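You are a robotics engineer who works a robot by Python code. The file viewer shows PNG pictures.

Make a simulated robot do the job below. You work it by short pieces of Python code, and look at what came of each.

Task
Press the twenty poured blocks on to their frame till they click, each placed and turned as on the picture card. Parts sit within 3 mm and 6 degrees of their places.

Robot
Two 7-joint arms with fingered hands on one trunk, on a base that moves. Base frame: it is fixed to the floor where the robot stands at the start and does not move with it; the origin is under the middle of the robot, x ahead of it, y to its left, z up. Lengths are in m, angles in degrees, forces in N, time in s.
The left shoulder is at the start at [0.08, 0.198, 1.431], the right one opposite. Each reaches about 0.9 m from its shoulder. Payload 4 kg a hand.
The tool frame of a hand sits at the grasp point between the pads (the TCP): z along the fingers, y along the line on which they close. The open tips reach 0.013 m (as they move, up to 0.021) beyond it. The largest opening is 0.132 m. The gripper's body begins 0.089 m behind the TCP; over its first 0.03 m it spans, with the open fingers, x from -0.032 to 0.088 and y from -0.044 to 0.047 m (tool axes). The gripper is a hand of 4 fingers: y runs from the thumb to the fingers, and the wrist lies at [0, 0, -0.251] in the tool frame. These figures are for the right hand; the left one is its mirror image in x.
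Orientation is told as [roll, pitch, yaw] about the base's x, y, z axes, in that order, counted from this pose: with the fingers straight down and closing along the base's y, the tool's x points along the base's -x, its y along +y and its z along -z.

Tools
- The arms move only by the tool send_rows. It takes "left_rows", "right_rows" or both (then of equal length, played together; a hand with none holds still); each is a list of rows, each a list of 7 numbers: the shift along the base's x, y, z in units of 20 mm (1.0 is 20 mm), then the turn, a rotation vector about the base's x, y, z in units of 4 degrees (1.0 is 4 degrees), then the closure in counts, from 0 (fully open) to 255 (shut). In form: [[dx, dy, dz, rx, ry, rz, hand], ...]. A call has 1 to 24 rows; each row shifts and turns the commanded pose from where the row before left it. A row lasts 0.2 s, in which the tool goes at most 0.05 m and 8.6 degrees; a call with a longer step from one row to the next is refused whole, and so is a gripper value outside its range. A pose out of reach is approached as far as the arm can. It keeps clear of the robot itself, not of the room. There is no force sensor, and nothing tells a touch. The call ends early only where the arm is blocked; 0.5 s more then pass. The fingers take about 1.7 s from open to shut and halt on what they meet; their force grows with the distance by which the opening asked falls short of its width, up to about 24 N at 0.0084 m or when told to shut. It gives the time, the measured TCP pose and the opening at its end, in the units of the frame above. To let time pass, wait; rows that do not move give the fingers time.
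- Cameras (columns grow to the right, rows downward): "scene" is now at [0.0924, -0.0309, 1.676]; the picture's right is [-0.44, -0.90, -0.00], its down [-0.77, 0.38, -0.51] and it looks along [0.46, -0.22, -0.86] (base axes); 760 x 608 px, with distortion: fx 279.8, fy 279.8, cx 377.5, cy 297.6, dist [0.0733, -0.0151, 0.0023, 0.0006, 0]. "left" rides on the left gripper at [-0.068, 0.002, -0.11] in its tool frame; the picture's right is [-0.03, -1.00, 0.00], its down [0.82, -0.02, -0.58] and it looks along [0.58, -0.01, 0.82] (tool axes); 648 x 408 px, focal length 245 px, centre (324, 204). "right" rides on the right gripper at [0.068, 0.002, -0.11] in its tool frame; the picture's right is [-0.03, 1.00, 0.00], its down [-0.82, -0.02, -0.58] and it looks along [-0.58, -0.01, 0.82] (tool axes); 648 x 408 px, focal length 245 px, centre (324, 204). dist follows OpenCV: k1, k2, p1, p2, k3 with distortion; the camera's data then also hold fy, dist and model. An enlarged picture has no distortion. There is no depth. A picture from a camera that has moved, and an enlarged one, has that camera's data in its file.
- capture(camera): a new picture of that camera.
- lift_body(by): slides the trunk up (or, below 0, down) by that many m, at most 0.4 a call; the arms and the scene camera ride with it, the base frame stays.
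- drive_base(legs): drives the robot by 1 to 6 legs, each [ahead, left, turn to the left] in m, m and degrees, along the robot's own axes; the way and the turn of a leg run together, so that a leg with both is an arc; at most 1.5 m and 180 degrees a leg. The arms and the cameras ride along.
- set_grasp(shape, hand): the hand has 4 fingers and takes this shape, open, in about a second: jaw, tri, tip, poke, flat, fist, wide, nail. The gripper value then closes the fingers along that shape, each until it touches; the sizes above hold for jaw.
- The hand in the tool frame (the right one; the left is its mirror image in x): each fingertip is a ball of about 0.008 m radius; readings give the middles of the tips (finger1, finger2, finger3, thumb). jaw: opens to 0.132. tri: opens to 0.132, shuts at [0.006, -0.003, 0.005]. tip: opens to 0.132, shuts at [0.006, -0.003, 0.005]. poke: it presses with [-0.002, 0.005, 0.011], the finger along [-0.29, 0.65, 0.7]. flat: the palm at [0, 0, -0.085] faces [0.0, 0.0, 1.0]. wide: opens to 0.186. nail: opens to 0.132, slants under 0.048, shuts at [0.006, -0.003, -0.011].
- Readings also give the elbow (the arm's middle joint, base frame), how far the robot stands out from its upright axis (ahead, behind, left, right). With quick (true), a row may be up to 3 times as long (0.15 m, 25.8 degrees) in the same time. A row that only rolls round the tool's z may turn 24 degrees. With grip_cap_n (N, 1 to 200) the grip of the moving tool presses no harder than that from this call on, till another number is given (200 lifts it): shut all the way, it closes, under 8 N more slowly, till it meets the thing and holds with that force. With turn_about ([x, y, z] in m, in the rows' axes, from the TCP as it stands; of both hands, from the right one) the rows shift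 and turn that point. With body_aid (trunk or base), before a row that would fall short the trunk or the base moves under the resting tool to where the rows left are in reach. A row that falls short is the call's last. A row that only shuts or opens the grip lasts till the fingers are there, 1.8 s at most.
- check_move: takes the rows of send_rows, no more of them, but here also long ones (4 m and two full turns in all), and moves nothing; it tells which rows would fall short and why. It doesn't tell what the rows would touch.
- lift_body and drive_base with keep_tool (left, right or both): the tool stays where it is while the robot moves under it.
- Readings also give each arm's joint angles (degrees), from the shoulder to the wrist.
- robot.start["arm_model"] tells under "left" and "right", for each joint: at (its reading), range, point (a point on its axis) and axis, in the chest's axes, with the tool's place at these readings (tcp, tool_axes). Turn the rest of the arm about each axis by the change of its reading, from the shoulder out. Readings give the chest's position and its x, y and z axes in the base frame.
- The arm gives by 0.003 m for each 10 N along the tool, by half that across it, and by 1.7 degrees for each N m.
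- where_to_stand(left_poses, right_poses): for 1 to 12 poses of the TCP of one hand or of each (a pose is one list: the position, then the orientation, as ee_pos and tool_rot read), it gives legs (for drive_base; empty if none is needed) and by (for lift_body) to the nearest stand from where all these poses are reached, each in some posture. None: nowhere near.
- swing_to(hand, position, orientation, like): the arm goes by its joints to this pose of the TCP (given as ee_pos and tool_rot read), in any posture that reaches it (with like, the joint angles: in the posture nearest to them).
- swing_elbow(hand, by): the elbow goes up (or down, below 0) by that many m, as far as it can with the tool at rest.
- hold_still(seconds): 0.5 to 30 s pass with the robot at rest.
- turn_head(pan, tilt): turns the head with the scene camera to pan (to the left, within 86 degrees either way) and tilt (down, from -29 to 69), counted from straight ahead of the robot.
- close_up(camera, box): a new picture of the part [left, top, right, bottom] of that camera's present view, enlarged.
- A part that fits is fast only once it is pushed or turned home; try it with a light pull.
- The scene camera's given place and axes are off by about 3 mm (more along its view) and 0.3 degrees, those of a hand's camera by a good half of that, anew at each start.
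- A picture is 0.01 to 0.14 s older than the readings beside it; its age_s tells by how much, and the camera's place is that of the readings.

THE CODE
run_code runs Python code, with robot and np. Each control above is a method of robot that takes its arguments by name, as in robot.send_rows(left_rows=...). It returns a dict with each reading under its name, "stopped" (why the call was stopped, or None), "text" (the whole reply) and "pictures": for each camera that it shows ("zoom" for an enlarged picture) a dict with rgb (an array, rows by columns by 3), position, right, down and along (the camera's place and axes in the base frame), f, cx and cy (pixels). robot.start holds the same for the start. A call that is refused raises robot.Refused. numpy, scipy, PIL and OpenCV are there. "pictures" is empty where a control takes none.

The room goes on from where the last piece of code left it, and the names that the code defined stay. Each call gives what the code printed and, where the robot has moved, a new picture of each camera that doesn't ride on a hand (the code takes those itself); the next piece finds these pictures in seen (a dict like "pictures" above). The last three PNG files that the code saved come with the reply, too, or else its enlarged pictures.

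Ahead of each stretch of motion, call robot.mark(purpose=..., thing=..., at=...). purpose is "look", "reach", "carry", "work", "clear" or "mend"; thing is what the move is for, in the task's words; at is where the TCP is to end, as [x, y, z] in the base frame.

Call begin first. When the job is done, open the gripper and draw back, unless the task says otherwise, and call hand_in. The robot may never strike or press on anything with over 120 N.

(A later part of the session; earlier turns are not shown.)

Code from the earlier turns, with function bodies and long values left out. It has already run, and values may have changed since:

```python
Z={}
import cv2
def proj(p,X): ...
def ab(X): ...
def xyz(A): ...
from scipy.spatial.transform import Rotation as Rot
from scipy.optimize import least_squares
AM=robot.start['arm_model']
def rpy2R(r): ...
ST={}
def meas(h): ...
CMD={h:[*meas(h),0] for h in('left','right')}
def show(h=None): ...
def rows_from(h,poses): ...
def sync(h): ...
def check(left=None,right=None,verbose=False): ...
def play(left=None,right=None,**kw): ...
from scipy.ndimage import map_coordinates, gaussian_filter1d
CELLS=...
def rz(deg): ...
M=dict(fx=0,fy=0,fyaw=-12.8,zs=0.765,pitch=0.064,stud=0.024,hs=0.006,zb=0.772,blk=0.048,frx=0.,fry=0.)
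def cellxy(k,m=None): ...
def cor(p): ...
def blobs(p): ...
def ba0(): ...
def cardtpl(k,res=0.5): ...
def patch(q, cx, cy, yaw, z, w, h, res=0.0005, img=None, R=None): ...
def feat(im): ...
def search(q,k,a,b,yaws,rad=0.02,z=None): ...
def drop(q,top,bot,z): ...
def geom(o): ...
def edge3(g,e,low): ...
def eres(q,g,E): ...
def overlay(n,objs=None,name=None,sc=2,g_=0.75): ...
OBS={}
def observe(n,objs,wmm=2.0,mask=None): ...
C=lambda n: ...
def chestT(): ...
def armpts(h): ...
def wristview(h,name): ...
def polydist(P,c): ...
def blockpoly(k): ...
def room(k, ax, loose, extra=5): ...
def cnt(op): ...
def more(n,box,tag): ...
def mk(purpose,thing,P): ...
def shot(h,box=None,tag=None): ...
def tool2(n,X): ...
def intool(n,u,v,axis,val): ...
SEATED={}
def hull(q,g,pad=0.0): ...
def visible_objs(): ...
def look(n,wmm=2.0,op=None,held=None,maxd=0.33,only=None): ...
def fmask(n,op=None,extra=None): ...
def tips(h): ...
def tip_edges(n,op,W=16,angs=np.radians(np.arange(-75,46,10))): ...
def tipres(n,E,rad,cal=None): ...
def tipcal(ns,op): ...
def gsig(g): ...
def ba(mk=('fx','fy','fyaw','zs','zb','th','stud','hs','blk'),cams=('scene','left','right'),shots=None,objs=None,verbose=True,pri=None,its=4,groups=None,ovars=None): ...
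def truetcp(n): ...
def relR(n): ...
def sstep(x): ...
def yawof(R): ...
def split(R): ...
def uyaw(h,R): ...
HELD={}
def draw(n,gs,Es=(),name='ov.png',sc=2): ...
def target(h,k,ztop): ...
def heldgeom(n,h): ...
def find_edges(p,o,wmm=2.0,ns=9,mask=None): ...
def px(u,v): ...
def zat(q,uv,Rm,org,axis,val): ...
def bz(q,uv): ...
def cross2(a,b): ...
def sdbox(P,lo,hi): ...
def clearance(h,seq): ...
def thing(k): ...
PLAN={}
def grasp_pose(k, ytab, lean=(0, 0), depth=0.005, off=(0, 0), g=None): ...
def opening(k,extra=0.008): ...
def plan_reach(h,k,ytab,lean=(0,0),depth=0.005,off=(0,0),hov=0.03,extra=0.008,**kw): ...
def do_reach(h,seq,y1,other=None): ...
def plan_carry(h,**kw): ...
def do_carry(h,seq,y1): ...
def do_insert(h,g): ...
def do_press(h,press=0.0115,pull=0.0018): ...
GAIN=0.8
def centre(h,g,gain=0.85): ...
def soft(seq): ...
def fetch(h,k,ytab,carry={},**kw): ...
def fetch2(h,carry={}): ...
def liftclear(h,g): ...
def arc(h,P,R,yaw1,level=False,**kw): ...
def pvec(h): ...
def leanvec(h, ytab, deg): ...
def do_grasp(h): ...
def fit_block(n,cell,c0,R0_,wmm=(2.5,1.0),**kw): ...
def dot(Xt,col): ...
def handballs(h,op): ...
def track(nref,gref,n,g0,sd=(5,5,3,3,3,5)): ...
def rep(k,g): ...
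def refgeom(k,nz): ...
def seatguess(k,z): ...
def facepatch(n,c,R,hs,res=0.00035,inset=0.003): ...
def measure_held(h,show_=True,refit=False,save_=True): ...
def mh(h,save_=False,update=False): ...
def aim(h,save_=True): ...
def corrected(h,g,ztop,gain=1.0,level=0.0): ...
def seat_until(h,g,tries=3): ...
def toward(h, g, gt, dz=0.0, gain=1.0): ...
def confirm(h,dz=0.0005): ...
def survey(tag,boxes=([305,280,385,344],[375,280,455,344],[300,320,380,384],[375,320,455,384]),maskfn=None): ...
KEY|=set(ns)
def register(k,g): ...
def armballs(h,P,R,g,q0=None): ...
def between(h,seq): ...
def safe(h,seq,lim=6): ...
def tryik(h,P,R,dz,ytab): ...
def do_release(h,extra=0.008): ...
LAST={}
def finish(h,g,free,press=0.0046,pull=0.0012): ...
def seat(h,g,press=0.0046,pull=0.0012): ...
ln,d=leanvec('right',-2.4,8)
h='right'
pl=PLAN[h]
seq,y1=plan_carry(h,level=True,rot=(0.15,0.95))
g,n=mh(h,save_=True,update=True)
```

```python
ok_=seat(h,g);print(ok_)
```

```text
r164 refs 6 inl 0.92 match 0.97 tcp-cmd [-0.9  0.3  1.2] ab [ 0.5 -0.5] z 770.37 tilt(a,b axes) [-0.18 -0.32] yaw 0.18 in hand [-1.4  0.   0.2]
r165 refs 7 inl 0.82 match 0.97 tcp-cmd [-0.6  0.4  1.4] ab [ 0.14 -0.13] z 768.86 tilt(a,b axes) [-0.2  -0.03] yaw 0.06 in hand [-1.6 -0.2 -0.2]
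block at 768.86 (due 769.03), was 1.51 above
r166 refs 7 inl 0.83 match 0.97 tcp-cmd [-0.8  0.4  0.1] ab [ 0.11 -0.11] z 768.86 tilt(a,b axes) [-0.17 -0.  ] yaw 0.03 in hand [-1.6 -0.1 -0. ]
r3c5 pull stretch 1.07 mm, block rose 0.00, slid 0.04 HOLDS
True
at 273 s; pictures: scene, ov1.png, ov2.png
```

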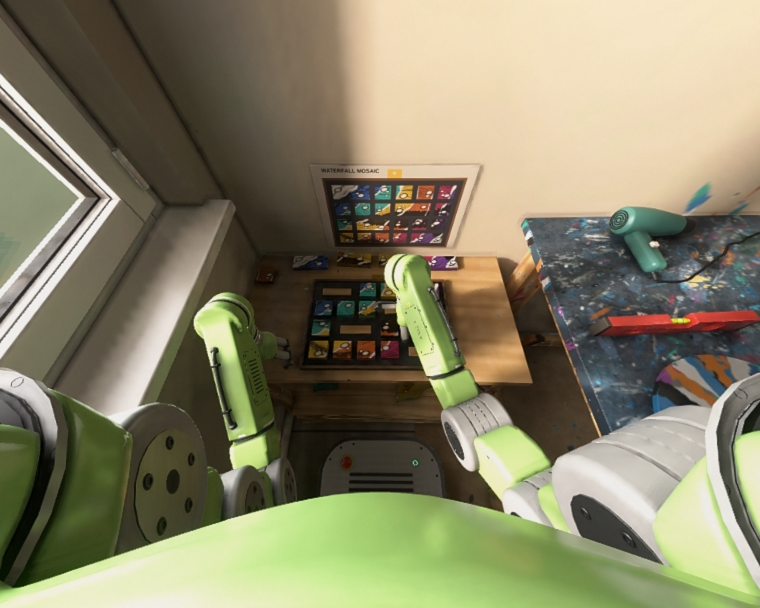

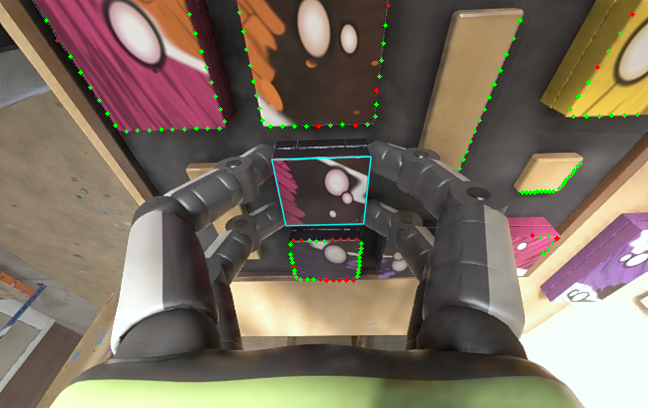

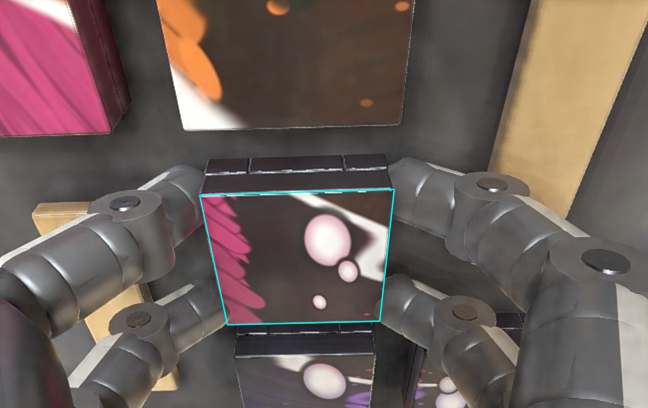

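```python
sp=do_release('right')
print({k:(round(v,4) if np.isscalar(v) else v) for k,v in M.items()})
print(ST.keys())
print('elbows',ab(np.array(ST['right_elbow'])).round(3),ab(np.array(ST['left_elbow'])).round(3))
t_,Rc=chestT()
print(ab(t_), AM['right']['range'])
for h,k,yt in(('right','r4c56',0.7),('right','r2c45',-3),('left','r1c12',181.6),('left','r3c23',176.3)):
    for deg in (2,3,4,5,6,8):
        ln,d=leanvec(h,yt,deg);P,R,y=grasp_pose(k,yt,ln,0.002,d*0.001)
        out=[]
        for dz in (0,-0.03,-0.06,-0.09):
            q,e,er,dd=tryik(h,P,R,dz,yt);out.append('%.3f/%.1f/J4 %d'%(dd,e,q[3]))
        print(h,k,deg,clearance(h,[(P,R,cnt(0.12))]),out)
```

```text
r167 refs 7 inl 0.83 match 0.97 tcp-cmd [-1.   0.5  0.4] ab [ 0.08 -0.18] z 768.69 tilt(a,b axes) [-0.05 -0.08] yaw 0.07 in hand [-1.6  0.2  0.5]
let go: block moved [-0.06 -0.04 -0.17] arm sprang up 0.29
{'fx': 0.5972, 'fy': -0.2153, 'fyaw': -12.7669, 'zs': 0.7585, 'pitch': 0.064, 'stud': 0.0237, 'hs': 0.0064, 'zb': 0.7571, 'blk': 0.0475, 'frx': 0.0, 'fry': 0.0, 'th': 0.0174, 'zseat': 0.769}
dict_keys(['stopped', 't', 'left_ee_pos', 'left_tool_rot', 'left_finger_gap', 'left_shape', 'left_fingertips', 'left_joint angles', 'left_elbow', 'right_ee_pos', 'right_tool_rot', 'right_finger_gap', 'right_shape', 'right_fingertips', 'right_joint angles', 'right_elbow', 'trunk travel left (down, up)', 'robot x, y, heading', 'stands out', 'chest position', 'chest axes', 'head pan, tilt', 'arm_model', 'right hand out of reach, approached as far as the arm can', "right joints allow a turn about the tool's z of", "left joints allow a turn about the tool's z of"])
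elbows [ 0.322 -0.256  0.949] [0.22  0.104 0.906]
[ 0.1546 -0.0836  1.2439] [[-107.0, 107.0], [-66.0, 124.0], [-26.0, 95.0], [2.0, 147.0], [-164.0, 164.0], [-164.0, 164.0], [-172.0, 172.0]]
right r4c56 2 {'back wall': 14} ['0.646/0.0/J4 21', '0.636/0.0/J4 29', '0.627/0.0/J4 32', '0.619/0.0/J4 34']
right r4c56 3 {'back wall': 18} ['0.642/0.0/J4 26', '0.632/0.0/J4 31', '0.622/0.0/J4 34', '0.615/0.0/J4 36']
right r4c56 4 {'back wall': 23} ['0.638/0.0/J4 28', '0.627/0.0/J4 33', '0.618/0.0/J4 36', '0.610/0.0/J4 37']
right r4c56 5 {'back wall': 27} ['0.634/0.0/J4 31', '0.623/0.0/J4 35', '0.614/0.0/J4 37', '0.606/0.0/J4 39']
right r4c56 6 {'back wall': 29} ['0.630/0.0/J4 33', '0.619/0.0/J4 36', '0.610/0.0/J4 39', '0.602/0.0/J4 40']
right r4c56 8 {'back wall': 30} ['0.622/0.0/J4 36', '0.611/0.0/J4 40', '0.602/0.0/J4 42', '0.594/0.0/J4 43']
right r2c45 2 {'back wall': 6} ['0.647/10.0/J4 18', '0.647/5.5/J4 18', '0.647/1.8/J4 18', '0.644/0.0/J4 23']
right r2c45 3 {'back wall': 10} ['0.647/8.4/J4 18', '0.647/3.9/J4 18', '0.647/0.1/J4 18', '0.640/0.0/J4 26']
right r2c45 4 {'back wall': 14} ['0.647/6.7/J4 18', '0.647/2.2/J4 18', '0.643/0.0/J4 24', '0.636/0.0/J4 29']
right r2c45 5 {'back wall': 18} ['0.647/5.0/J4 18', '0.647/0.5/J4 18', '0.639/0.0/J4 27', '0.632/0.0/J4 31']
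right r2c45 6 {'back wall': 18} ['0.647/3.3/J4 18', '0.644/0.0/J4 24', '0.635/0.0/J4 29', '0.628/0.0/J4 32']
right r2c45 8 {'back wall': 19} ['0.647/0.0/J4 19', '0.637/0.0/J4 29', '0.627/0.0/J4 33', '0.620/0.0/J4 36']
left r1c12 2 {'back wall': 15} ['0.646/0.0/J4 21', '0.636/0.0/J4 28', '0.627/0.0/J4 32', '0.620/0.0/J4 34']
left r1c12 3 {'back wall': 20} ['0.642/0.0/J4 25', '0.632/0.0/J4 31', '0.623/0.0/J4 34', '0.615/0.0/J4 36']
left r1c12 4 {'back wall': 24} ['0.638/0.0/J4 28', '0.628/0.0/J4 33', '0.619/0.0/J4 36', '0.611/0.0/J4 37']
left r1c12 5 {'back wall': 28} ['0.634/0.0/J4 31', '0.624/0.0/J4 34', '0.615/0.0/J4 37', '0.607/0.0/J4 39']
left r1c12 6 {'back wall': 29} ['0.630/0.0/J4 33', '0.620/0.0/J4 36', '0.610/0.0/J4 39', '0.603/0.0/J4 40']
left r1c12 8 {'back wall': 30} ['0.622/0.0/J4 36', '0.612/0.0/J4 40', '0.602/0.0/J4 42', '0.594/0.0/J4 43']
left r3c23 2 {'back wall': 1} ['0.647/8.8/J4 18', '0.647/4.5/J4 18', '0.647/0.8/J4 18', '0.642/0.0/J4 25']
left r3c23 3 {'back wall': 6} ['0.647/7.1/J4 18', '0.647/2.7/J4 18', '0.645/0.0/J4 23', '0.637/0.0/J4 28']
left r3c23 4 {'back wall': 10} ['0.647/5.4/J4 18', '0.647/1.0/J4 18', '0.641/0.0/J4 26', '0.633/0.0/J4 30']
left r3c23 5 {'back wall': 13} ['0.647/3.6/J4 18', '0.645/0.0/J4 23', '0.636/0.0/J4 29', '0.629/0.0/J4 32']
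left r3c23 6 {'back wall': 13} ['0.647/1.9/J4 18', '0.641/0.0/J4 26', '0.632/0.0/J4 31', '0.625/0.0/J4 34']
left r3c23 8 {'back wall': 14} ['0.643/0.0/J4 25', '0.633/0.0/J4 31', '0.624/0.0/J4 35', '0.616/0.0/J4 37']
at 275 s; pictures: scene, 837_zoom.png
```

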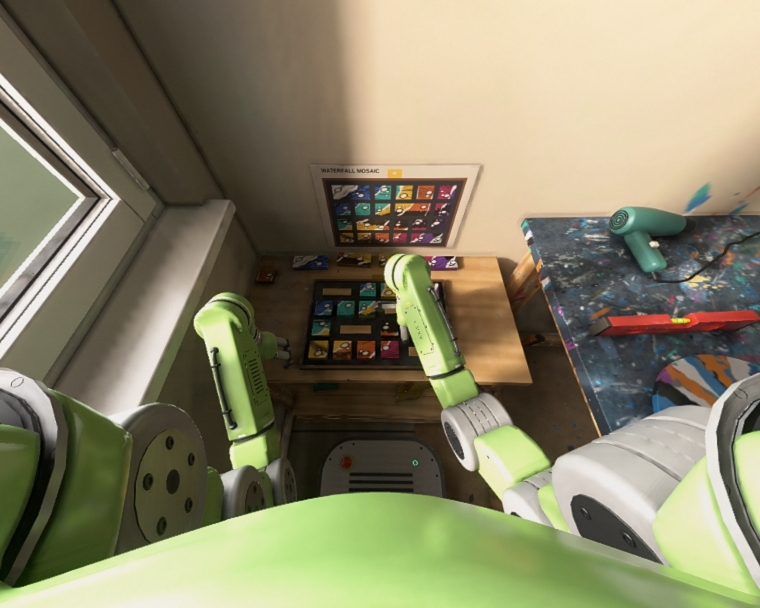

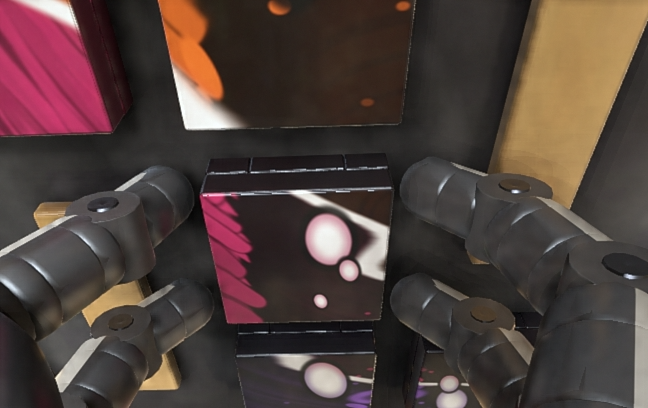

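```python
def tipstool(h):
    p,R=meas(h);return ((np.array(ST[h+'_fingertips'])-p)@R*1000).round(1)
print(tipstool('right'),tipstool('left'))
h='right'
for deg in (3,4,5):
    ln,d=leanvec(h,0.7,deg)
    seq,y1=plan_reach(h,'r4c56',0.7,lean=ln,depth=0.0022,tl=(0,0.6),up0=0.016)
    P,R,y=grasp_pose('r4c56',0.7,ln,0.0022)
    Pt=cellxy('r4c56')+[0,0,0.769];Rt=rz(-0.7)@R
    s2=[(P,R,23),(P+[0,0,0.04],R,23),(Pt+[0,0,0.04],Rt,23),(Pt,Rt,23),(Pt+[0,0,0.0],rpy2R([0,0,M['fyaw']]),23)]
    print(robot.check_move(right_rows=rows_from(h,seq+s2))['text'])
    print(tryik(h,Pt,Rt,0,0)[0].round(),tryik(h,Pt,rpy2R([0,0,M['fyaw']]),0,0)[0].round())
```

```text
[[ 307.6 -583.6  734.2]
 [ 300.2 -618.1  735.6]
 [ 232.3 -602.5  745.5]
 [ 240.4 -567.2  743.1]] [[-550.3  -19.   762.5]
 [-514.   -14.8  762.2]
 [-522.7   56.9  762. ]
 [-559.6   52.   762.1]]
r4c56 rows 15 clear {'back wall': 17} zmax 0.812 reach True
every row is in reach
right fingertips at the last pose, as now bent (base frame): [[0.464, -0.281, 0.765], [0.5, -0.289, 0.765], [0.484, -0.357, 0.765], [0.449, -0.349, 0.765]]
[-15. -27.  40.  98. 126. 140.  51.] [-14. -25.  42.  94. 123. 145.  47.]
r4c56 rows 15 clear {'back wall': 22} zmax 0.812 reach True
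every row is in reach
right fingertips at the last pose, as now bent (base frame): [[0.465, -0.281, 0.765], [0.5, -0.289, 0.765], [0.484, -0.357, 0.765], [0.449, -0.349, 0.765]]
[-15. -27.  40.  99. 127. 138.  52.] [-14. -25.  42.  94. 123. 145.  47.]
r4c56 rows 15 clear {'back wall': 26} zmax 0.812 reach True
every row is in reach
right fingertips at the last pose, as now bent (base frame): [[0.464, -0.281, 0.765], [0.5, -0.289, 0.765], [0.484, -0.357, 0.765], [0.449, -0.349, 0.765]]
[-15. -28.  39. 100. 128. 136.  54.] [-14. -25.  42.  94. 123. 145.  47.]
at 275 s; pictures: scene
```

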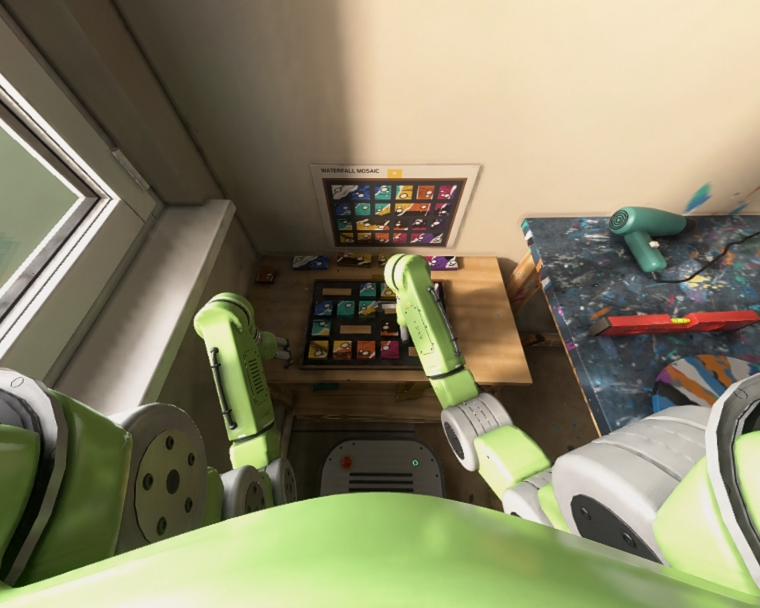

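```python
tips('right')
h='right';ln,d=leanvec(h,0.7,3.5)
seq,y1=plan_reach(h,'r4c56',0.7,lean=ln,depth=0.0022,tl=(0,0.6),up0=0.016,gr=(0.15,0.7),hov=0.025)
print([ (ab(s[0]).round(3).tolist(),round(s[2])) for s in seq])
safe(h,seq);do_reach(h,soft(seq),y1)
print(aim(h));show(h);tips(h)
```

```text
tips [[17.2, 34.5, 5.0], [-18.1, 35.0, 4.9], [-18.5, -35.4, 4.2], [17.7, -35.3, 5.2]]
r4c56 rows 15 clear {'back wall': 20} zmax 0.809 reach True
[([0.599, -0.172, 0.781], 147), ([0.613, -0.179, 0.799], 147), ([0.637, -0.189, 0.805], 146), ([0.657, -0.198, 0.807], 128), ([0.675, -0.206, 0.809], 112), ([0.692, -0.213, 0.809], 96), ([0.709, -0.22, 0.809], 81), ([0.725, -0.227, 0.809], 66), ([0.742, -0.235, 0.808], 51), ([0.759, -0.242, 0.807], 35), ([0.776, -0.25, 0.805], 23), ([0.795, -0.258, 0.803], 23), ([0.817, -0.268, 0.799], 23), ([0.838, -0.277, 0.793], 23), ([0.846, -0.28, 0.785], 23)]
other arm 231
r168 r4c56 refs 2 grp [-0.4 -0.1  0.2] block shift [-0.03  0.02  0.    0.15] inl 0.99 of 111 tcp-cmd [-1.  -1.1  0.4] yaw err -0.10
True
right ab [ 0.8454 -0.2806  0.7856] rot [0.1, -3.2, -12.1] err mm [-0.4 -0.3  0.7] deg [ 0.16  0.27 -0.07] gap 0.1195 q [0.1, 50.2, 9.3, 28.6, 148.7, 102.3, 57.6]
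t 278.3 stopped None chest [0.1321, -0.1158, 1.2443]
tips [[17.8, 68.2, 5.2], [-18.6, 67.9, 5.1], [-17.6, -68.7, 5.1], [17.7, -67.6, 4.7]]
at 278 s; pictures: scene, ov0.png
```

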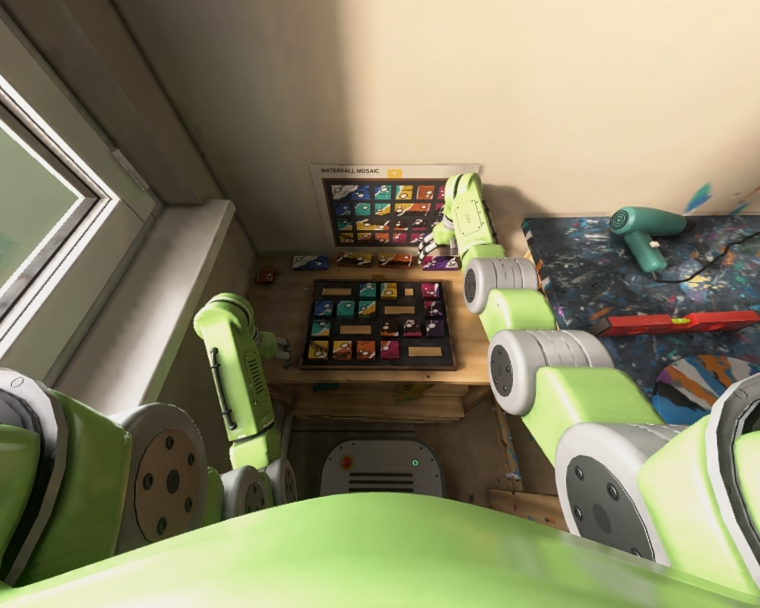

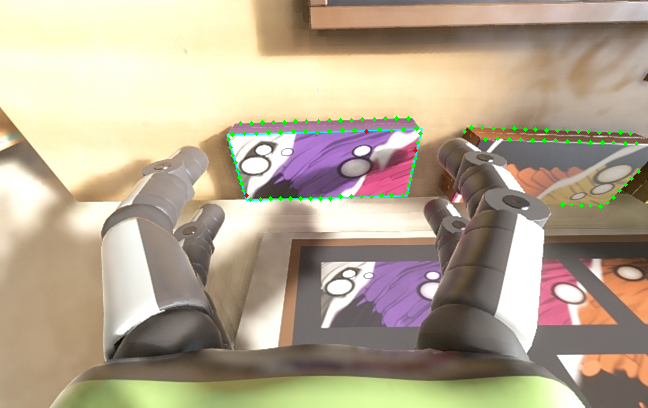

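```python
pl=PLAN[h];pl['P'][:2]=pl['Ptrue'][:2]+(pl['P']-pl['Ptrue'])[:2]*0.7
do_grasp(h);tips(h)
def tipdepth(h):
    H=HELD[h];T=np.array(ST[h+'_fingertips']);return (((T-H['t'])@H['R'])*1000).round(1)
print(tipdepth(h))
seq,y1=plan_carry(h,level=True,rot=(0.15,0.95))
print([ (ab(s[0]).round(3).tolist()) for s in seq])
safe(h,seq)
```

```text
gap 0.1073 read-cmd [ 0.8 -0.2  1.5]
r169 refs 1 in hand [ 0.2 -0.8  2.8] moved by [-0.5 -0.9 -0.   0.2] inl 0.95
tips [[18.8, 59.7, 6.7], [-18.0, 60.4, 6.4], [-18.4, -61.5, 6.2], [18.3, -62.0, 5.9]]
[[-18.1  60.6  -5. ]
 [ 18.6  61.1  -2.5]
 [ 18.5 -60.8  -2.2]
 [-18.1 -61.1  -4.2]]
carry rows 11 yaw 1 -> 0 clear {'back wall': 19} zmax 0.809 reach True
[[0.846, -0.279, 0.772], [0.831, -0.276, 0.788], [0.794, -0.267, 0.8], [0.754, -0.257, 0.805], [0.714, -0.248, 0.808], [0.673, -0.238, 0.809], [0.633, -0.229, 0.809], [0.593, -0.219, 0.807], [0.555, -0.21, 0.802], [0.534, -0.205, 0.795], [0.534, -0.205, 0.783]]
other arm 263
at 281 s; pictures: scene, ov0.png
```

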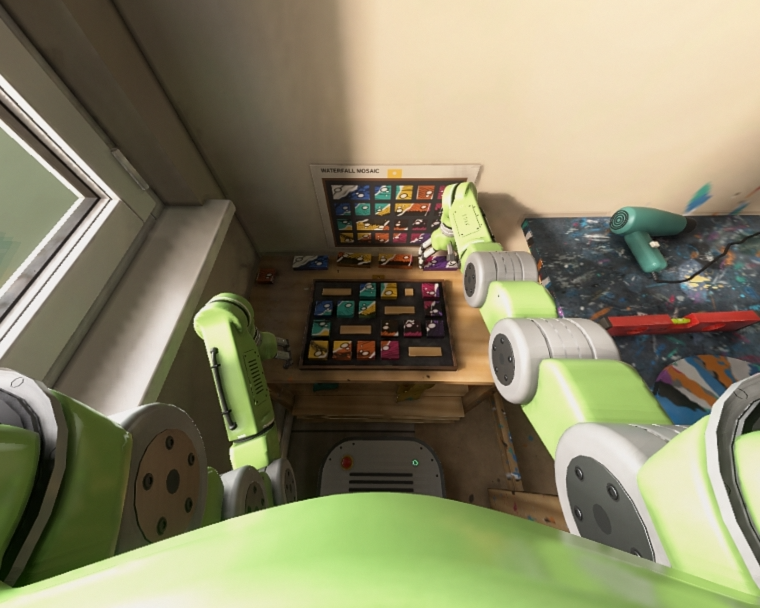

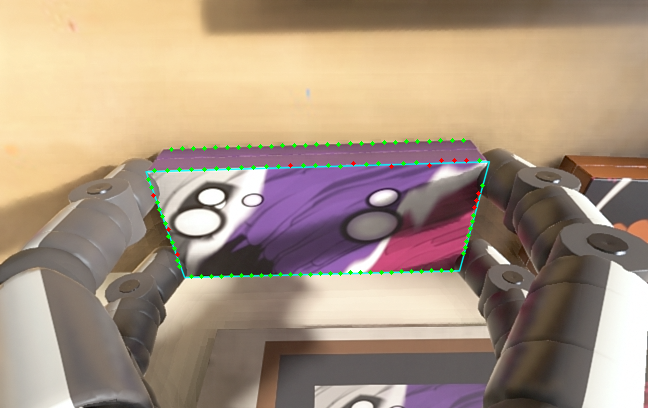

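```python
do_carry(h,soft(seq),y1)
g,n=mh(h,save_=True,update=True);show(h);tips(h);print(tipdepth(h))
```

```text
r170 refs 11 inl 0.92 match 0.92 tcp-cmd [-0.8 -0.1  0.4] ab [-0.47 -0.13] z 779.57 tilt(a,b axes) [-0.15 -0.34] yaw -0.14 in hand [-0.  -0.6  3.7]
right ab [ 0.5341 -0.2056  0.7832] rot [-0.2, -3.1, -13.1] err mm [-0.2 -0.6  0.3] deg [-0.09  0.43 -0.12] gap 0.1084 q [-15.0, -32.3, 51.3, 92.0, 126.8, 138.1, 52.8]
t 283.3 stopped None chest [0.1313, -0.116, 1.2482]
tips [[18.8, 59.7, 6.7], [-17.9, 61.1, 6.0], [-18.4, -61.5, 6.2], [18.3, -62.0, 5.9]]
[[-18.3  60.4  -3.8]
 [ 18.4  61.6  -1.4]
 [ 18.1 -61.   -1.7]
 [-18.6 -61.3  -3.1]]
at 283 s; pictures: scene, ov1.png, ov2.png
```

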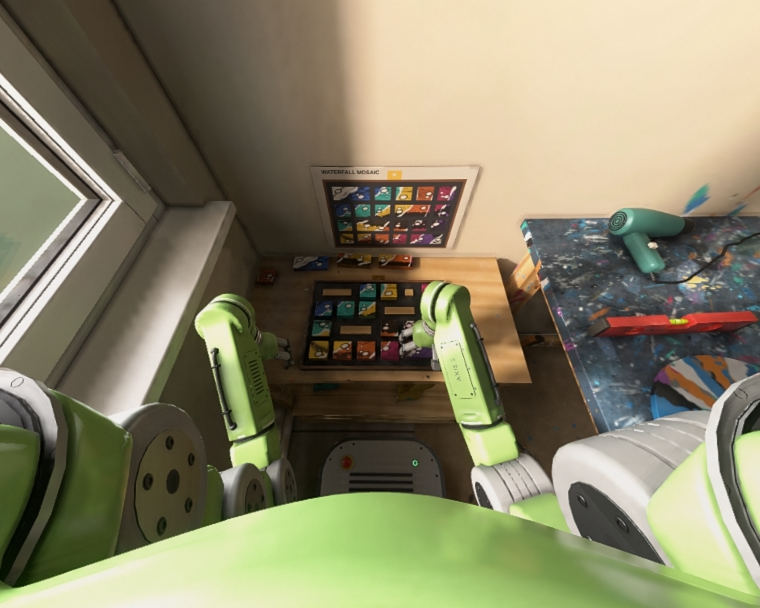

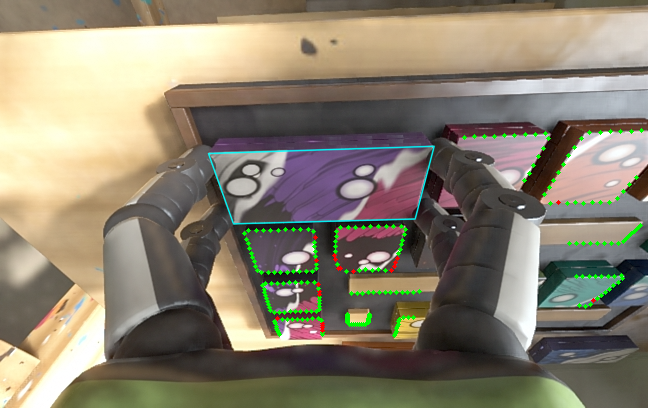

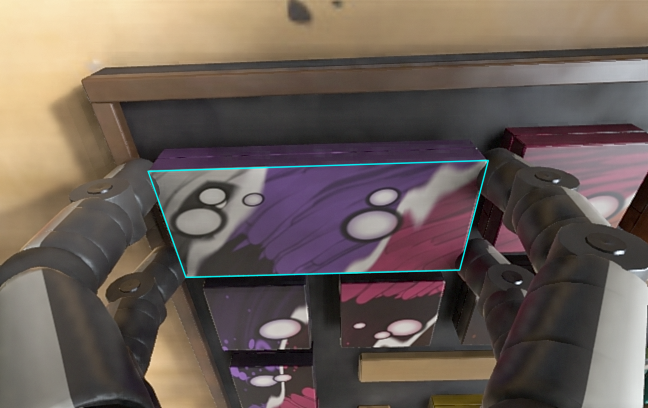

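```python
print(GAIN)
def lower_long(h,g,ztop=0.7742):
    H=HELD[h];k=H['k'];assert H['q'][0]>0.5 and H['q'][1]>0.6 and H['q'][2]<2.5,'measure doubtful'
    P,Rt=corrected(h,g,ztop,GAIN,level=0.7);mk('carry',thing(k),P);p0=CMD[h][0];gg=CMD[h][2]
    play(**{h:[(np.r_[P[:2],p0[2]+(P[2]-p0[2])*s],Rt,gg) for s in (0.15,0.6,1.0)]})
    g,n=mh(h,save_=True,update=True);KEY.add(n);print(tipdepth(h));return g,n
g,n=lower_long(h,g)
```

```text
0.8
r171 refs 11 inl 0.92 match 0.92 tcp-cmd [-0.8 -0.3  0.5] ab [-0.05 -0.2 ] z 774.31 tilt(a,b axes) [-0.21 -0.43] yaw -0.20 in hand [-0.  -0.6  3.7]
[[-18.3  60.4  -3.8]
 [ 18.4  61.6  -1.4]
 [ 18.1 -61.   -1.7]
 [-18.6 -61.3  -3.1]]
at 284 s; pictures: scene, ov1.png, ov2.png
```

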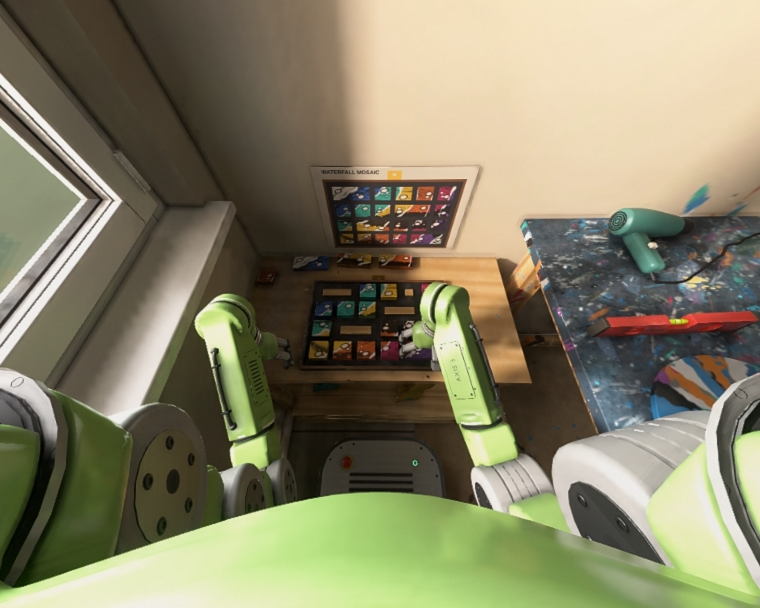

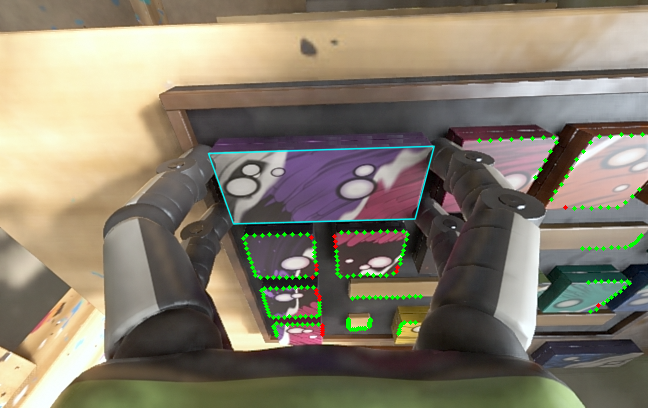

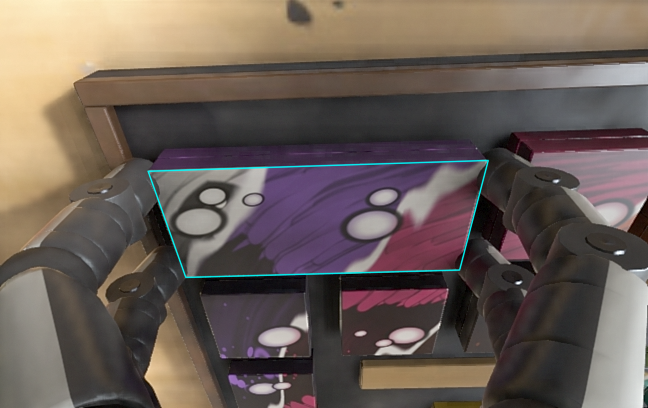

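```python
def mfree(h,k,g0,save_=True,op=None):
    # pose of a block that is no longer gripped
    n=shot(h);n2=more(n,[110,40,540,310],n+'z');was=SEATED.pop(k,None)
    for w in (2.8,1.2):
        u=look(n,held=g0,wmm=w,op=op);look(n2,held=g0,wmm=w,op=op);ba(mk=(),cams=(),shots=[n,n2],objs=[],verbose=False,its=5)
    if was: SEATED[k]=True
    best=None
    for dz in (0,-0.002,-0.0045):
        g,cc=track(*PLAN[h]['ref'],n2,(g0[0]+[0,0,dz],*g0[1:]),sd=(5,5,4,3,3,5))
        if best is None or cc>best[1]+0.01: best=(g,cc)
    g,cc=best;p,R=truetcp(n)
    print(n,'refs',len(u),'match %.2f'%cc,'tcp-cmd',((p-CMD[h][0])*1000).round(1),'tcp vs cell',ab((p-cellxy(k))*1000).round(1),rep(k,g))
    if save_: draw(n,[g],[(E_,eres(cor(Z[n]),geom(o),E_)) for (nn,o),E_ in OBS.items() if nn==n],'ov1.png',sc=1);draw(n2,[g],[],'ov2.png',sc=1)
    return g,n
def letgo_long(h,g,n,op=0.1135,bias=-0.0005):
    k=HELD[h]['k'];p,R=truetcp(n);mid=p+R[:,2]*0.005;db=bias-ab(mid-cellxy(k))[1]
    P=CMD[h][0]+xyz([0,db,0]);mk('clear',thing(k),P);print('shift b %.2f'%(db*1000))
    play(**{h:[(P,CMD[h][1],cnt(op)),(P,CMD[h][1],cnt(op))]});tips(h)
    return mfree(h,k,g,op=op)
g0=g;g,n=letgo_long(h,g,n)
```

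```text
shift b -0.89
tips [[18.8, 63.7, 6.5], [-17.5, 62.8, 6.0], [-18.8, -63.3, 6.7], [17.1, -64.7, 6.0]]
r172 refs 10 match 0.92 tcp-cmd [-0.9 -0.3  0.2] tcp vs cell [ -0.4  -0.5 777.7] ab [ 0.17 -0.89] z 770.85 tilt(a,b axes) [ 1.8  -0.28] yaw 0.01
at 285 s; pictures: scene, ov1.png, ov2.png
```

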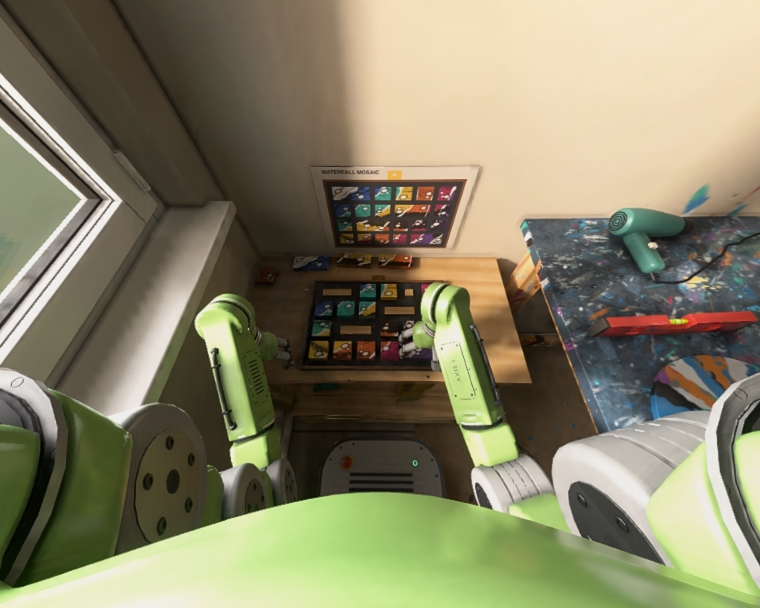

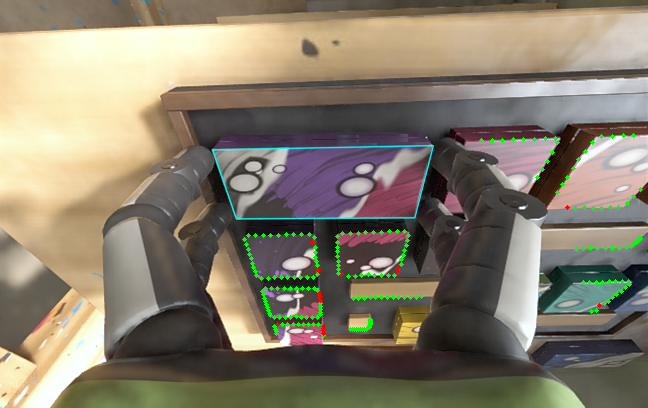

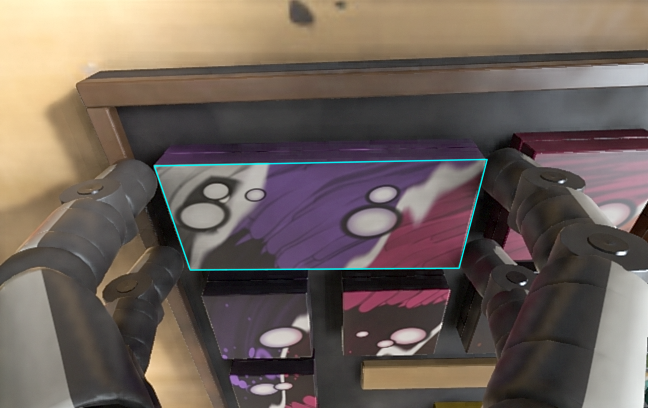

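```python
print(ST['right_finger_gap'])
k='r4c56';Rl=rpy2R([0,0,M['fyaw']]);p0,R0_,gg=CMD[h];Rm=Rot.from_rotvec(Rot.from_matrix(Rl@R0_.T).as_rotvec()*0.5).as_matrix()@R0_
P=p0+[0,0,0.014];mk('reach',thing(k),P)
play(**{h:[(p0+[0,0,0.003],R0_,gg),(p0+[0,0,0.009],R0_,gg),(P,Rm,gg)]});tips(h);print(ST['right_finger_gap'])
g,n=mfree(h,k,g,op=0.1135)
```

```text
0.1138
tips [[17.9, 63.1, 6.9], [-18.0, 63.9, 6.3], [-18.8, -63.3, 6.7], [17.1, -64.7, 6.0]]
0.114
r173 refs 11 match 0.92 tcp-cmd [-1.7 -0.   0.6] tcp vs cell [ -1.3  -0.4 792. ] ab [-0.08 -0.47] z 769.71 tilt(a,b axes) [ 0.13 -0.18] yaw 0.19
at 286 s; pictures: scene, ov1.png, ov2.png
```

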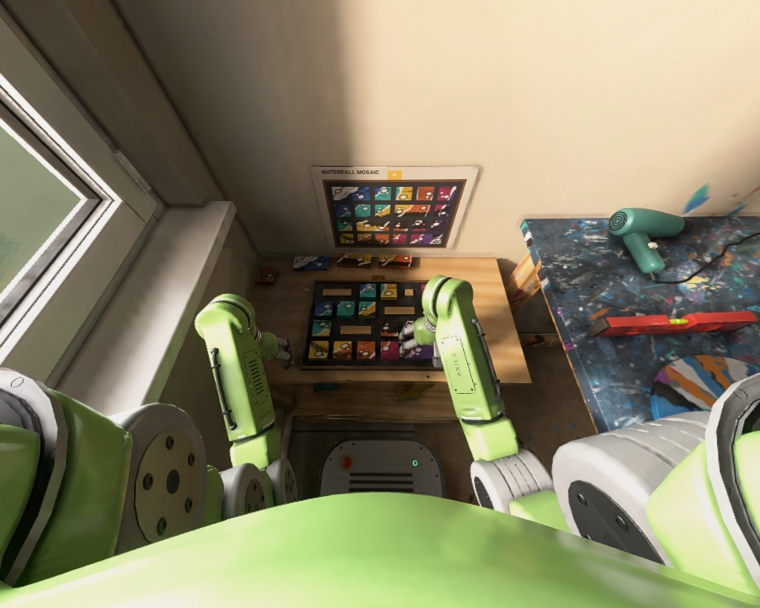

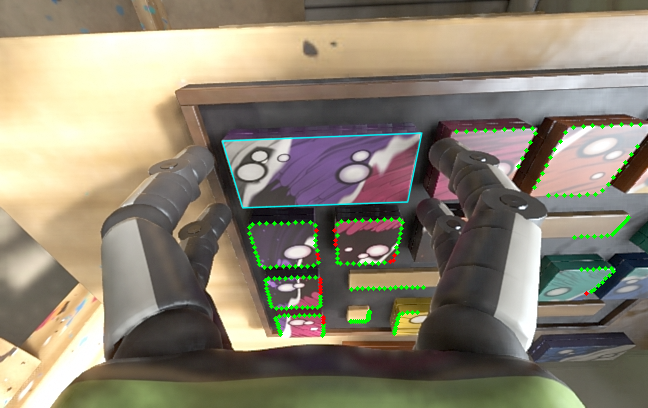

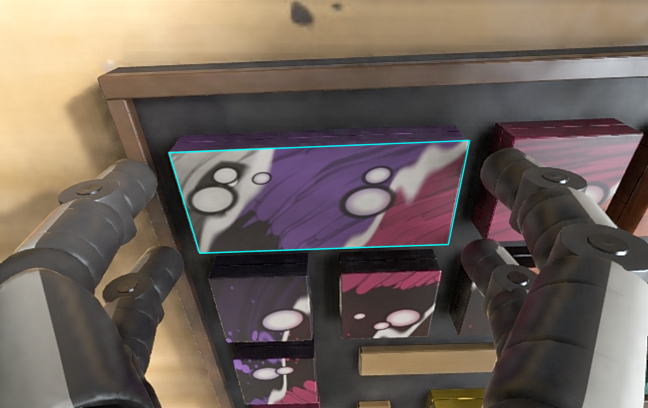

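```python
def press_top(h,k,g,n,over=0.009,op=0.064,yaw=0):
    p,R=truetcp(n);e=p-CMD[h][0];p0,R0_,g0=CMD[h]
    Rl=rpy2R([0,0,M['fyaw']+yaw]);Rl=Rot.from_rotvec(Rot.from_matrix(R0_@R.T).as_rotvec()*0.7).as_matrix()@Rl
    c=cellxy(k)-e;c[2]=M['zseat']+0.013-e[2];gg=cnt(op);mk('work',thing(k),c)
    top=np.r_[c[:2],p0[2]]
    seq=[(top,Rl,gg),(top,Rl,gg),(top+(c-top)*0.3,Rl,gg),(top+(c-top)*0.75,Rl,gg),(c,Rl,gg)]+[(c-[0,0,over*s],Rl,gg) for s in (0.4,0.8,1,1)]
    play(**{h:seq});tips(h);PR[h]=(top,c,Rl,gg)
    return mfree(h,k,g,op=op)
PR={};gb=g
g,n=press_top(h,k,g,n)
```

```text
tips [[17.6, 40.3, 3.2], [-18.0, 40.7, 4.9], [-17.9, -39.7, 5.3], [19.5, -40.1, 6.5]]
r174 refs 10 match 0.69 tcp-cmd [ 0.9  1.1 10.9] tcp vs cell [  2.3   1.7 783.3] ab [ 0.28 -0.1 ] z 768.03 tilt(a,b axes) [1.34 0.04] yaw 0.67
at 289 s; pictures: scene, ov1.png, ov2.png
```

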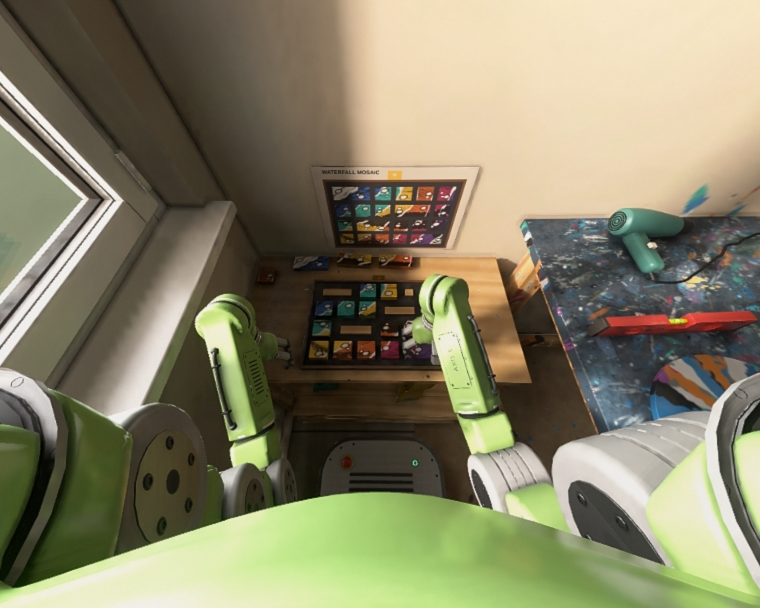

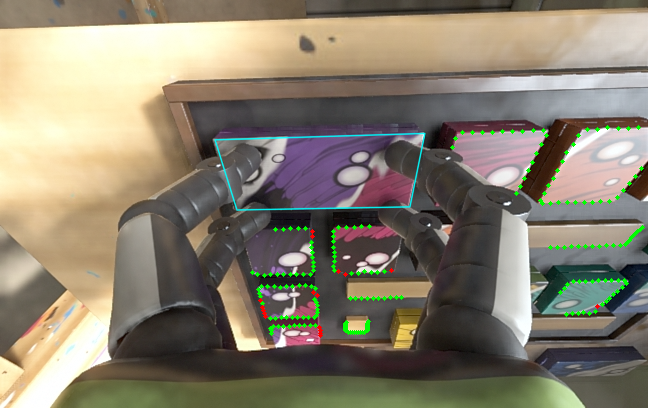

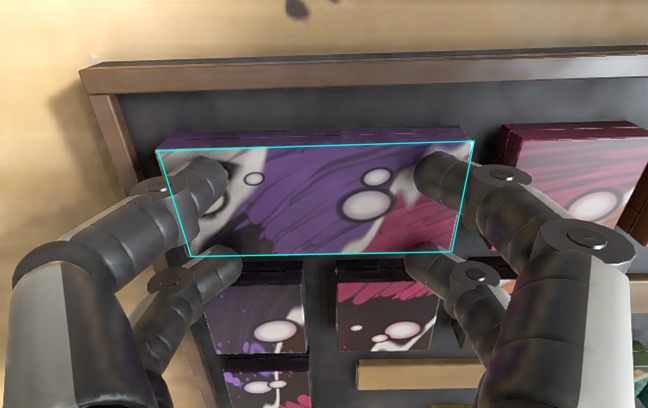

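```python
def track_m(nref,gref,n,g0,mask,sd=(5,5,4,3,3,5),res=0.00035,inset=0.003):
    T=facepatch(nref,gref[0],gref[1],gref[2]);hs=gref[2]
    w=int(2*(hs[1]-inset)/res);h_=int(2*(hs[0]-inset)/res);ly=-(np.arange(w)-(w-1)/2)*res;lx=-(np.arange(h_)-(h_-1)/2)*res;LY,LX=np.meshgrid(ly,lx)
    uv=proj(cor(Z[n]),np.stack([LX,LY,0*LX],-1)@g0[1].T+g0[0]);m=cv2.dilate(mask,np.ones((15,15),np.uint8))
    W=(map_coordinates(m.astype(float),[uv[...,1],uv[...,0]],order=0,mode='constant',cval=1)<0.5)[...,None]*1.0
    def pose(x): return g0[0]+x[:3]*1e-3,Rot.from_rotvec(np.radians(x[3:])).as_matrix()@g0[1]
    def f(x): return np.r_[(((facepatch(n,*pose(x),hs)-T)*W)[::2,::2]).ravel()*0.12,x/np.array(sd)*0.3]
    s=least_squares(f,np.zeros(6),jac=lambda x:np.stack([(f(x+e*0.02)-f(x-e*0.02))/0.04 for e in np.eye(6)],1),max_nfev=15,xtol=1e-3)
    c,R=pose(s.x);I=facepatch(n,c,R,hs);ok=W[...,0]>0;return (c,R,*g0[2:]),np.corrcoef(I[ok].ravel(),T[ok].ravel())[0,1],W.mean()
def nominal(k): return (cellxy(k)+[0,0,M['zseat']],rz(M['fyaw']),np.array([M['blk']/2,(M['blk']+(CELLS[k][2]-1)*0.064)/2]),M['th'],0)
def judge(h,k,n,op):
    g0=nominal(k);mask=fmask(n+'z',op)
    g,cc,fr=track_m(*PLAN[h]['ref'],n+'z',g0,mask);print(n,'texture match %.2f part %.2f'%(cc,fr),rep(k,g))
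    g2,E,r,x=fit_block(n+'z',k,g0[0],g0[1],tilt_sd=1.0,z_sd=2.0,wmm=(2.0,0.8),mask=mask);print(n,'edges inl %.2f of %d'%(np.mean(np.abs(r)<1.5),len(r)),rep(k,g2))
    return g,g2,E,r
def unpress(h,k,g,rise=0.016):
    top,c,Rl,gg=PR[h];p0=CMD[h][0];P=c+[0,0,rise];mk('clear',thing(k),P)
    play(**{h:[(p0+(c-p0)*s,Rl,gg) for s in (0.35,0.7,1.0)]+[(c+[0,0,rise*s],Rl,gg) for s in (0.5,1.0)]})
    return mfree(h,k,nominal(k),op=0.064)
for n_,op_ in(('r173',0.1135),('r174',0.064)): judge(h,k,n_,op_)
g,n=unpress(h,k,g)
g,g2,E,r=judge(h,k,n,0.064);draw(n+'z',[g2],[(E,r)],'ov2.png',sc=2)
```

```text
r173 texture match 0.92 part 1.00 ab [-0.08 -0.47] z 769.71 tilt(a,b axes) [ 0.12 -0.18] yaw 0.19
r173 edges inl 0.98 of 111 ab [-0.16 -0.48] z 770.24 tilt(a,b axes) [-0.38 -0.3 ] yaw -0.20
r174 texture match 0.92 part 0.64 ab [-0.17 -0.03] z 768.91 tilt(a,b axes) [-0.32 -0.36] yaw -0.11
r174 edges inl 0.93 of 71 ab [-0.28 -0.16] z 769.45 tilt(a,b axes) [-0.38 -0.13] yaw -0.29
r175 refs 12 match 0.78 tcp-cmd [-2.2  0.5  1.4] tcp vs cell [ -0.6   0.4 798.9] ab [-0.01 -0.08] z 768.61 tilt(a,b axes) [-0.03 -0.35] yaw -0.01
r175 texture match 0.92 part 0.73 ab [-0.13 -0.08] z 768.89 tilt(a,b axes) [-0.21 -0.21] yaw -0.07
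r175 edges inl 0.99 of 75 ab [ 0.02 -0.14] z 769.16 tilt(a,b axes) [-0.78  0.02] yaw -0.55
at 290 s; pictures: scene, ov1.png, ov2.png
```

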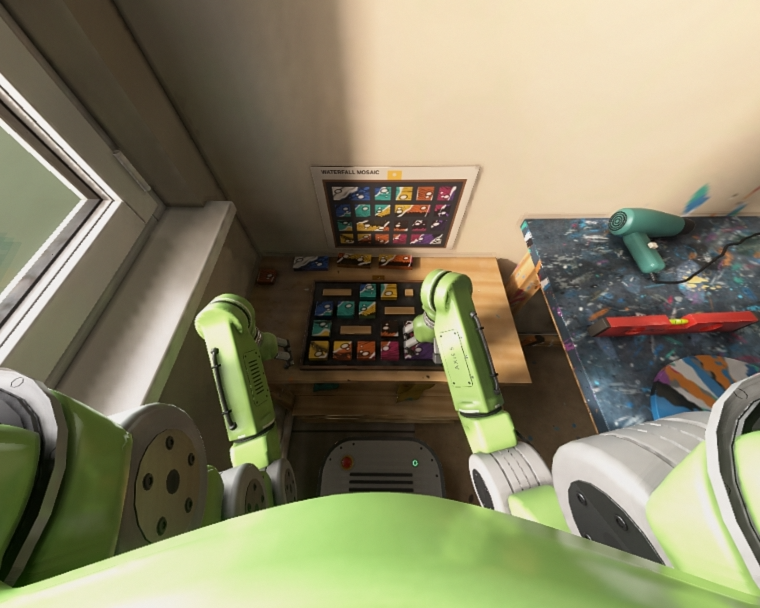

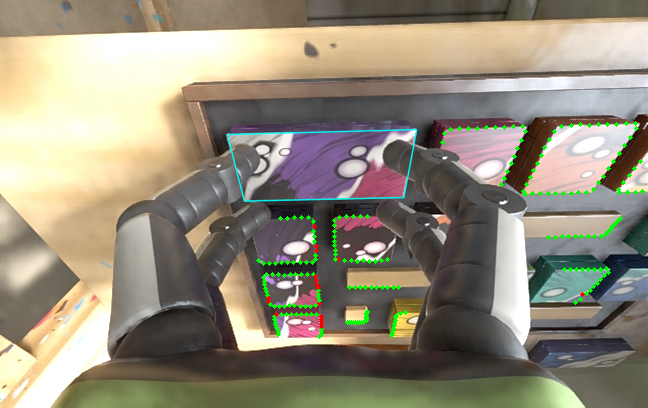

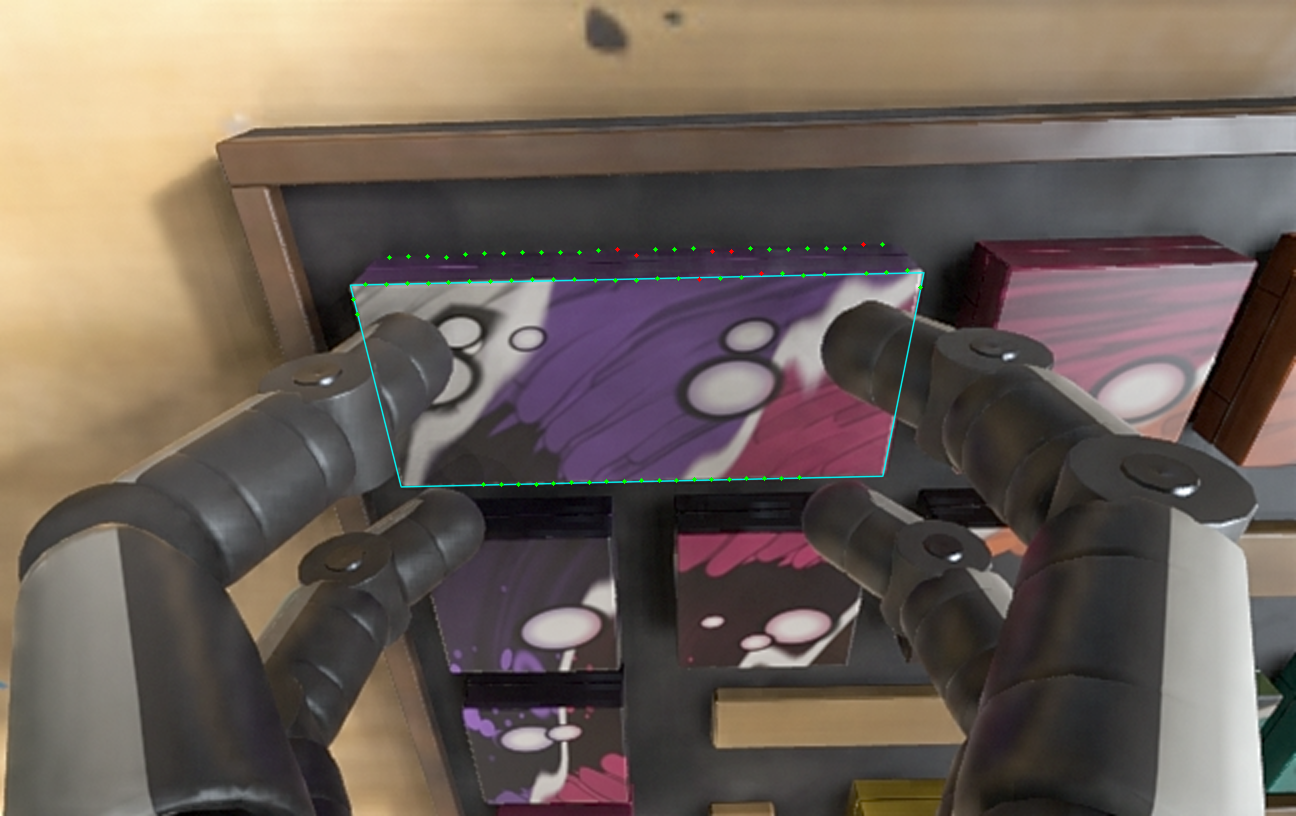

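```python
register(k,g);LAST['right']=HELD.pop('right');print(SEATED.keys())
# rim measure from the last picture
q=cor(Z['r175z'])
def bp(q,u,v,z):
    d=q['along']+q['right']*(u-q['cx'])/q['f']+q['down']*(v-q['cy'])/q['f'];return q['position']+d*(z-q['position'][2])/d[2]
for nm,(u,v) in dict(inner=(320,85),outer=(320,61),rin=(160,130)).items(): print(nm,[ab(bp(q,u,v,z)).round(4).tolist() for z in (0.751,0.757)])
ln,d=leanvec('left',181.6,3.5)
sL,yL=plan_reach('left','r1c12',181.6,lean=ln,depth=0.0016,tl=(0,0.5),up0=0.0,h0=0.05,d0=xyz([0.6,0,0.8]),gr=(0.3,0.8),hov=0.025)
print([ (ab(s[0]).round(3).tolist(),round(s[2])) for s in sL])
lnr,_=leanvec('right',-3,4)
_,Rw,yw=grasp_pose('r2c45',-3,lnr,0.0016)
Pw=xyz([0.67,-0.39,0.81])
sR,yR=arc('right',Pw,Rw,yw,up0=0.0,h0=0.012,h1=0.0)
print([ (ab(s[0]).round(3).tolist(),round(s[2])) for s in sR]);print(clearance('right',sR),check(right=sR),between('left',sL))
```

```text
dict_keys(['r1c4', 'r1c3', 'r1c6', 'r2c6', 'r2c3', 'r4c4', 'r3c6', 'r4c1', 'r2c1', 'r3c4', 'r4c2', 'r4c3', 'r2c2', 'r3c1', 'r3c5', 'r4c56'])
inner [[0.4946, -0.2044, 0.751], [0.4933, -0.2044, 0.757]]
outer [[0.4858, -0.2042, 0.751], [0.4849, -0.2041, 0.757]]
rin [[0.5109, -0.2742, 0.751], [0.5091, -0.2715, 0.757]]
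r1c12 rows 11 clear {'back wall': 21} zmax 0.802 reach True
[([0.505, 0.199, 0.776], 147), ([0.528, 0.197, 0.784], 147), ([0.567, 0.191, 0.792], 147), ([0.608, 0.185, 0.797], 147), ([0.649, 0.179, 0.8], 121), ([0.691, 0.172, 0.801], 90), ([0.732, 0.165, 0.802], 59), ([0.773, 0.159, 0.8], 28), ([0.813, 0.152, 0.797], 23), ([0.836, 0.149, 0.792], 23), ([0.845, 0.147, 0.785], 23)]
[([0.542, -0.214, 0.802], 131), ([0.556, -0.233, 0.804], 131), ([0.579, -0.265, 0.807], 131), ([0.603, -0.298, 0.808], 131), ([0.627, -0.331, 0.809], 131), ([0.65, -0.362, 0.81], 131), ([0.663, -0.381, 0.81], 131), ([0.67, -0.39, 0.81], 131)]
{} True 219
at 290 s; pictures: scene
```

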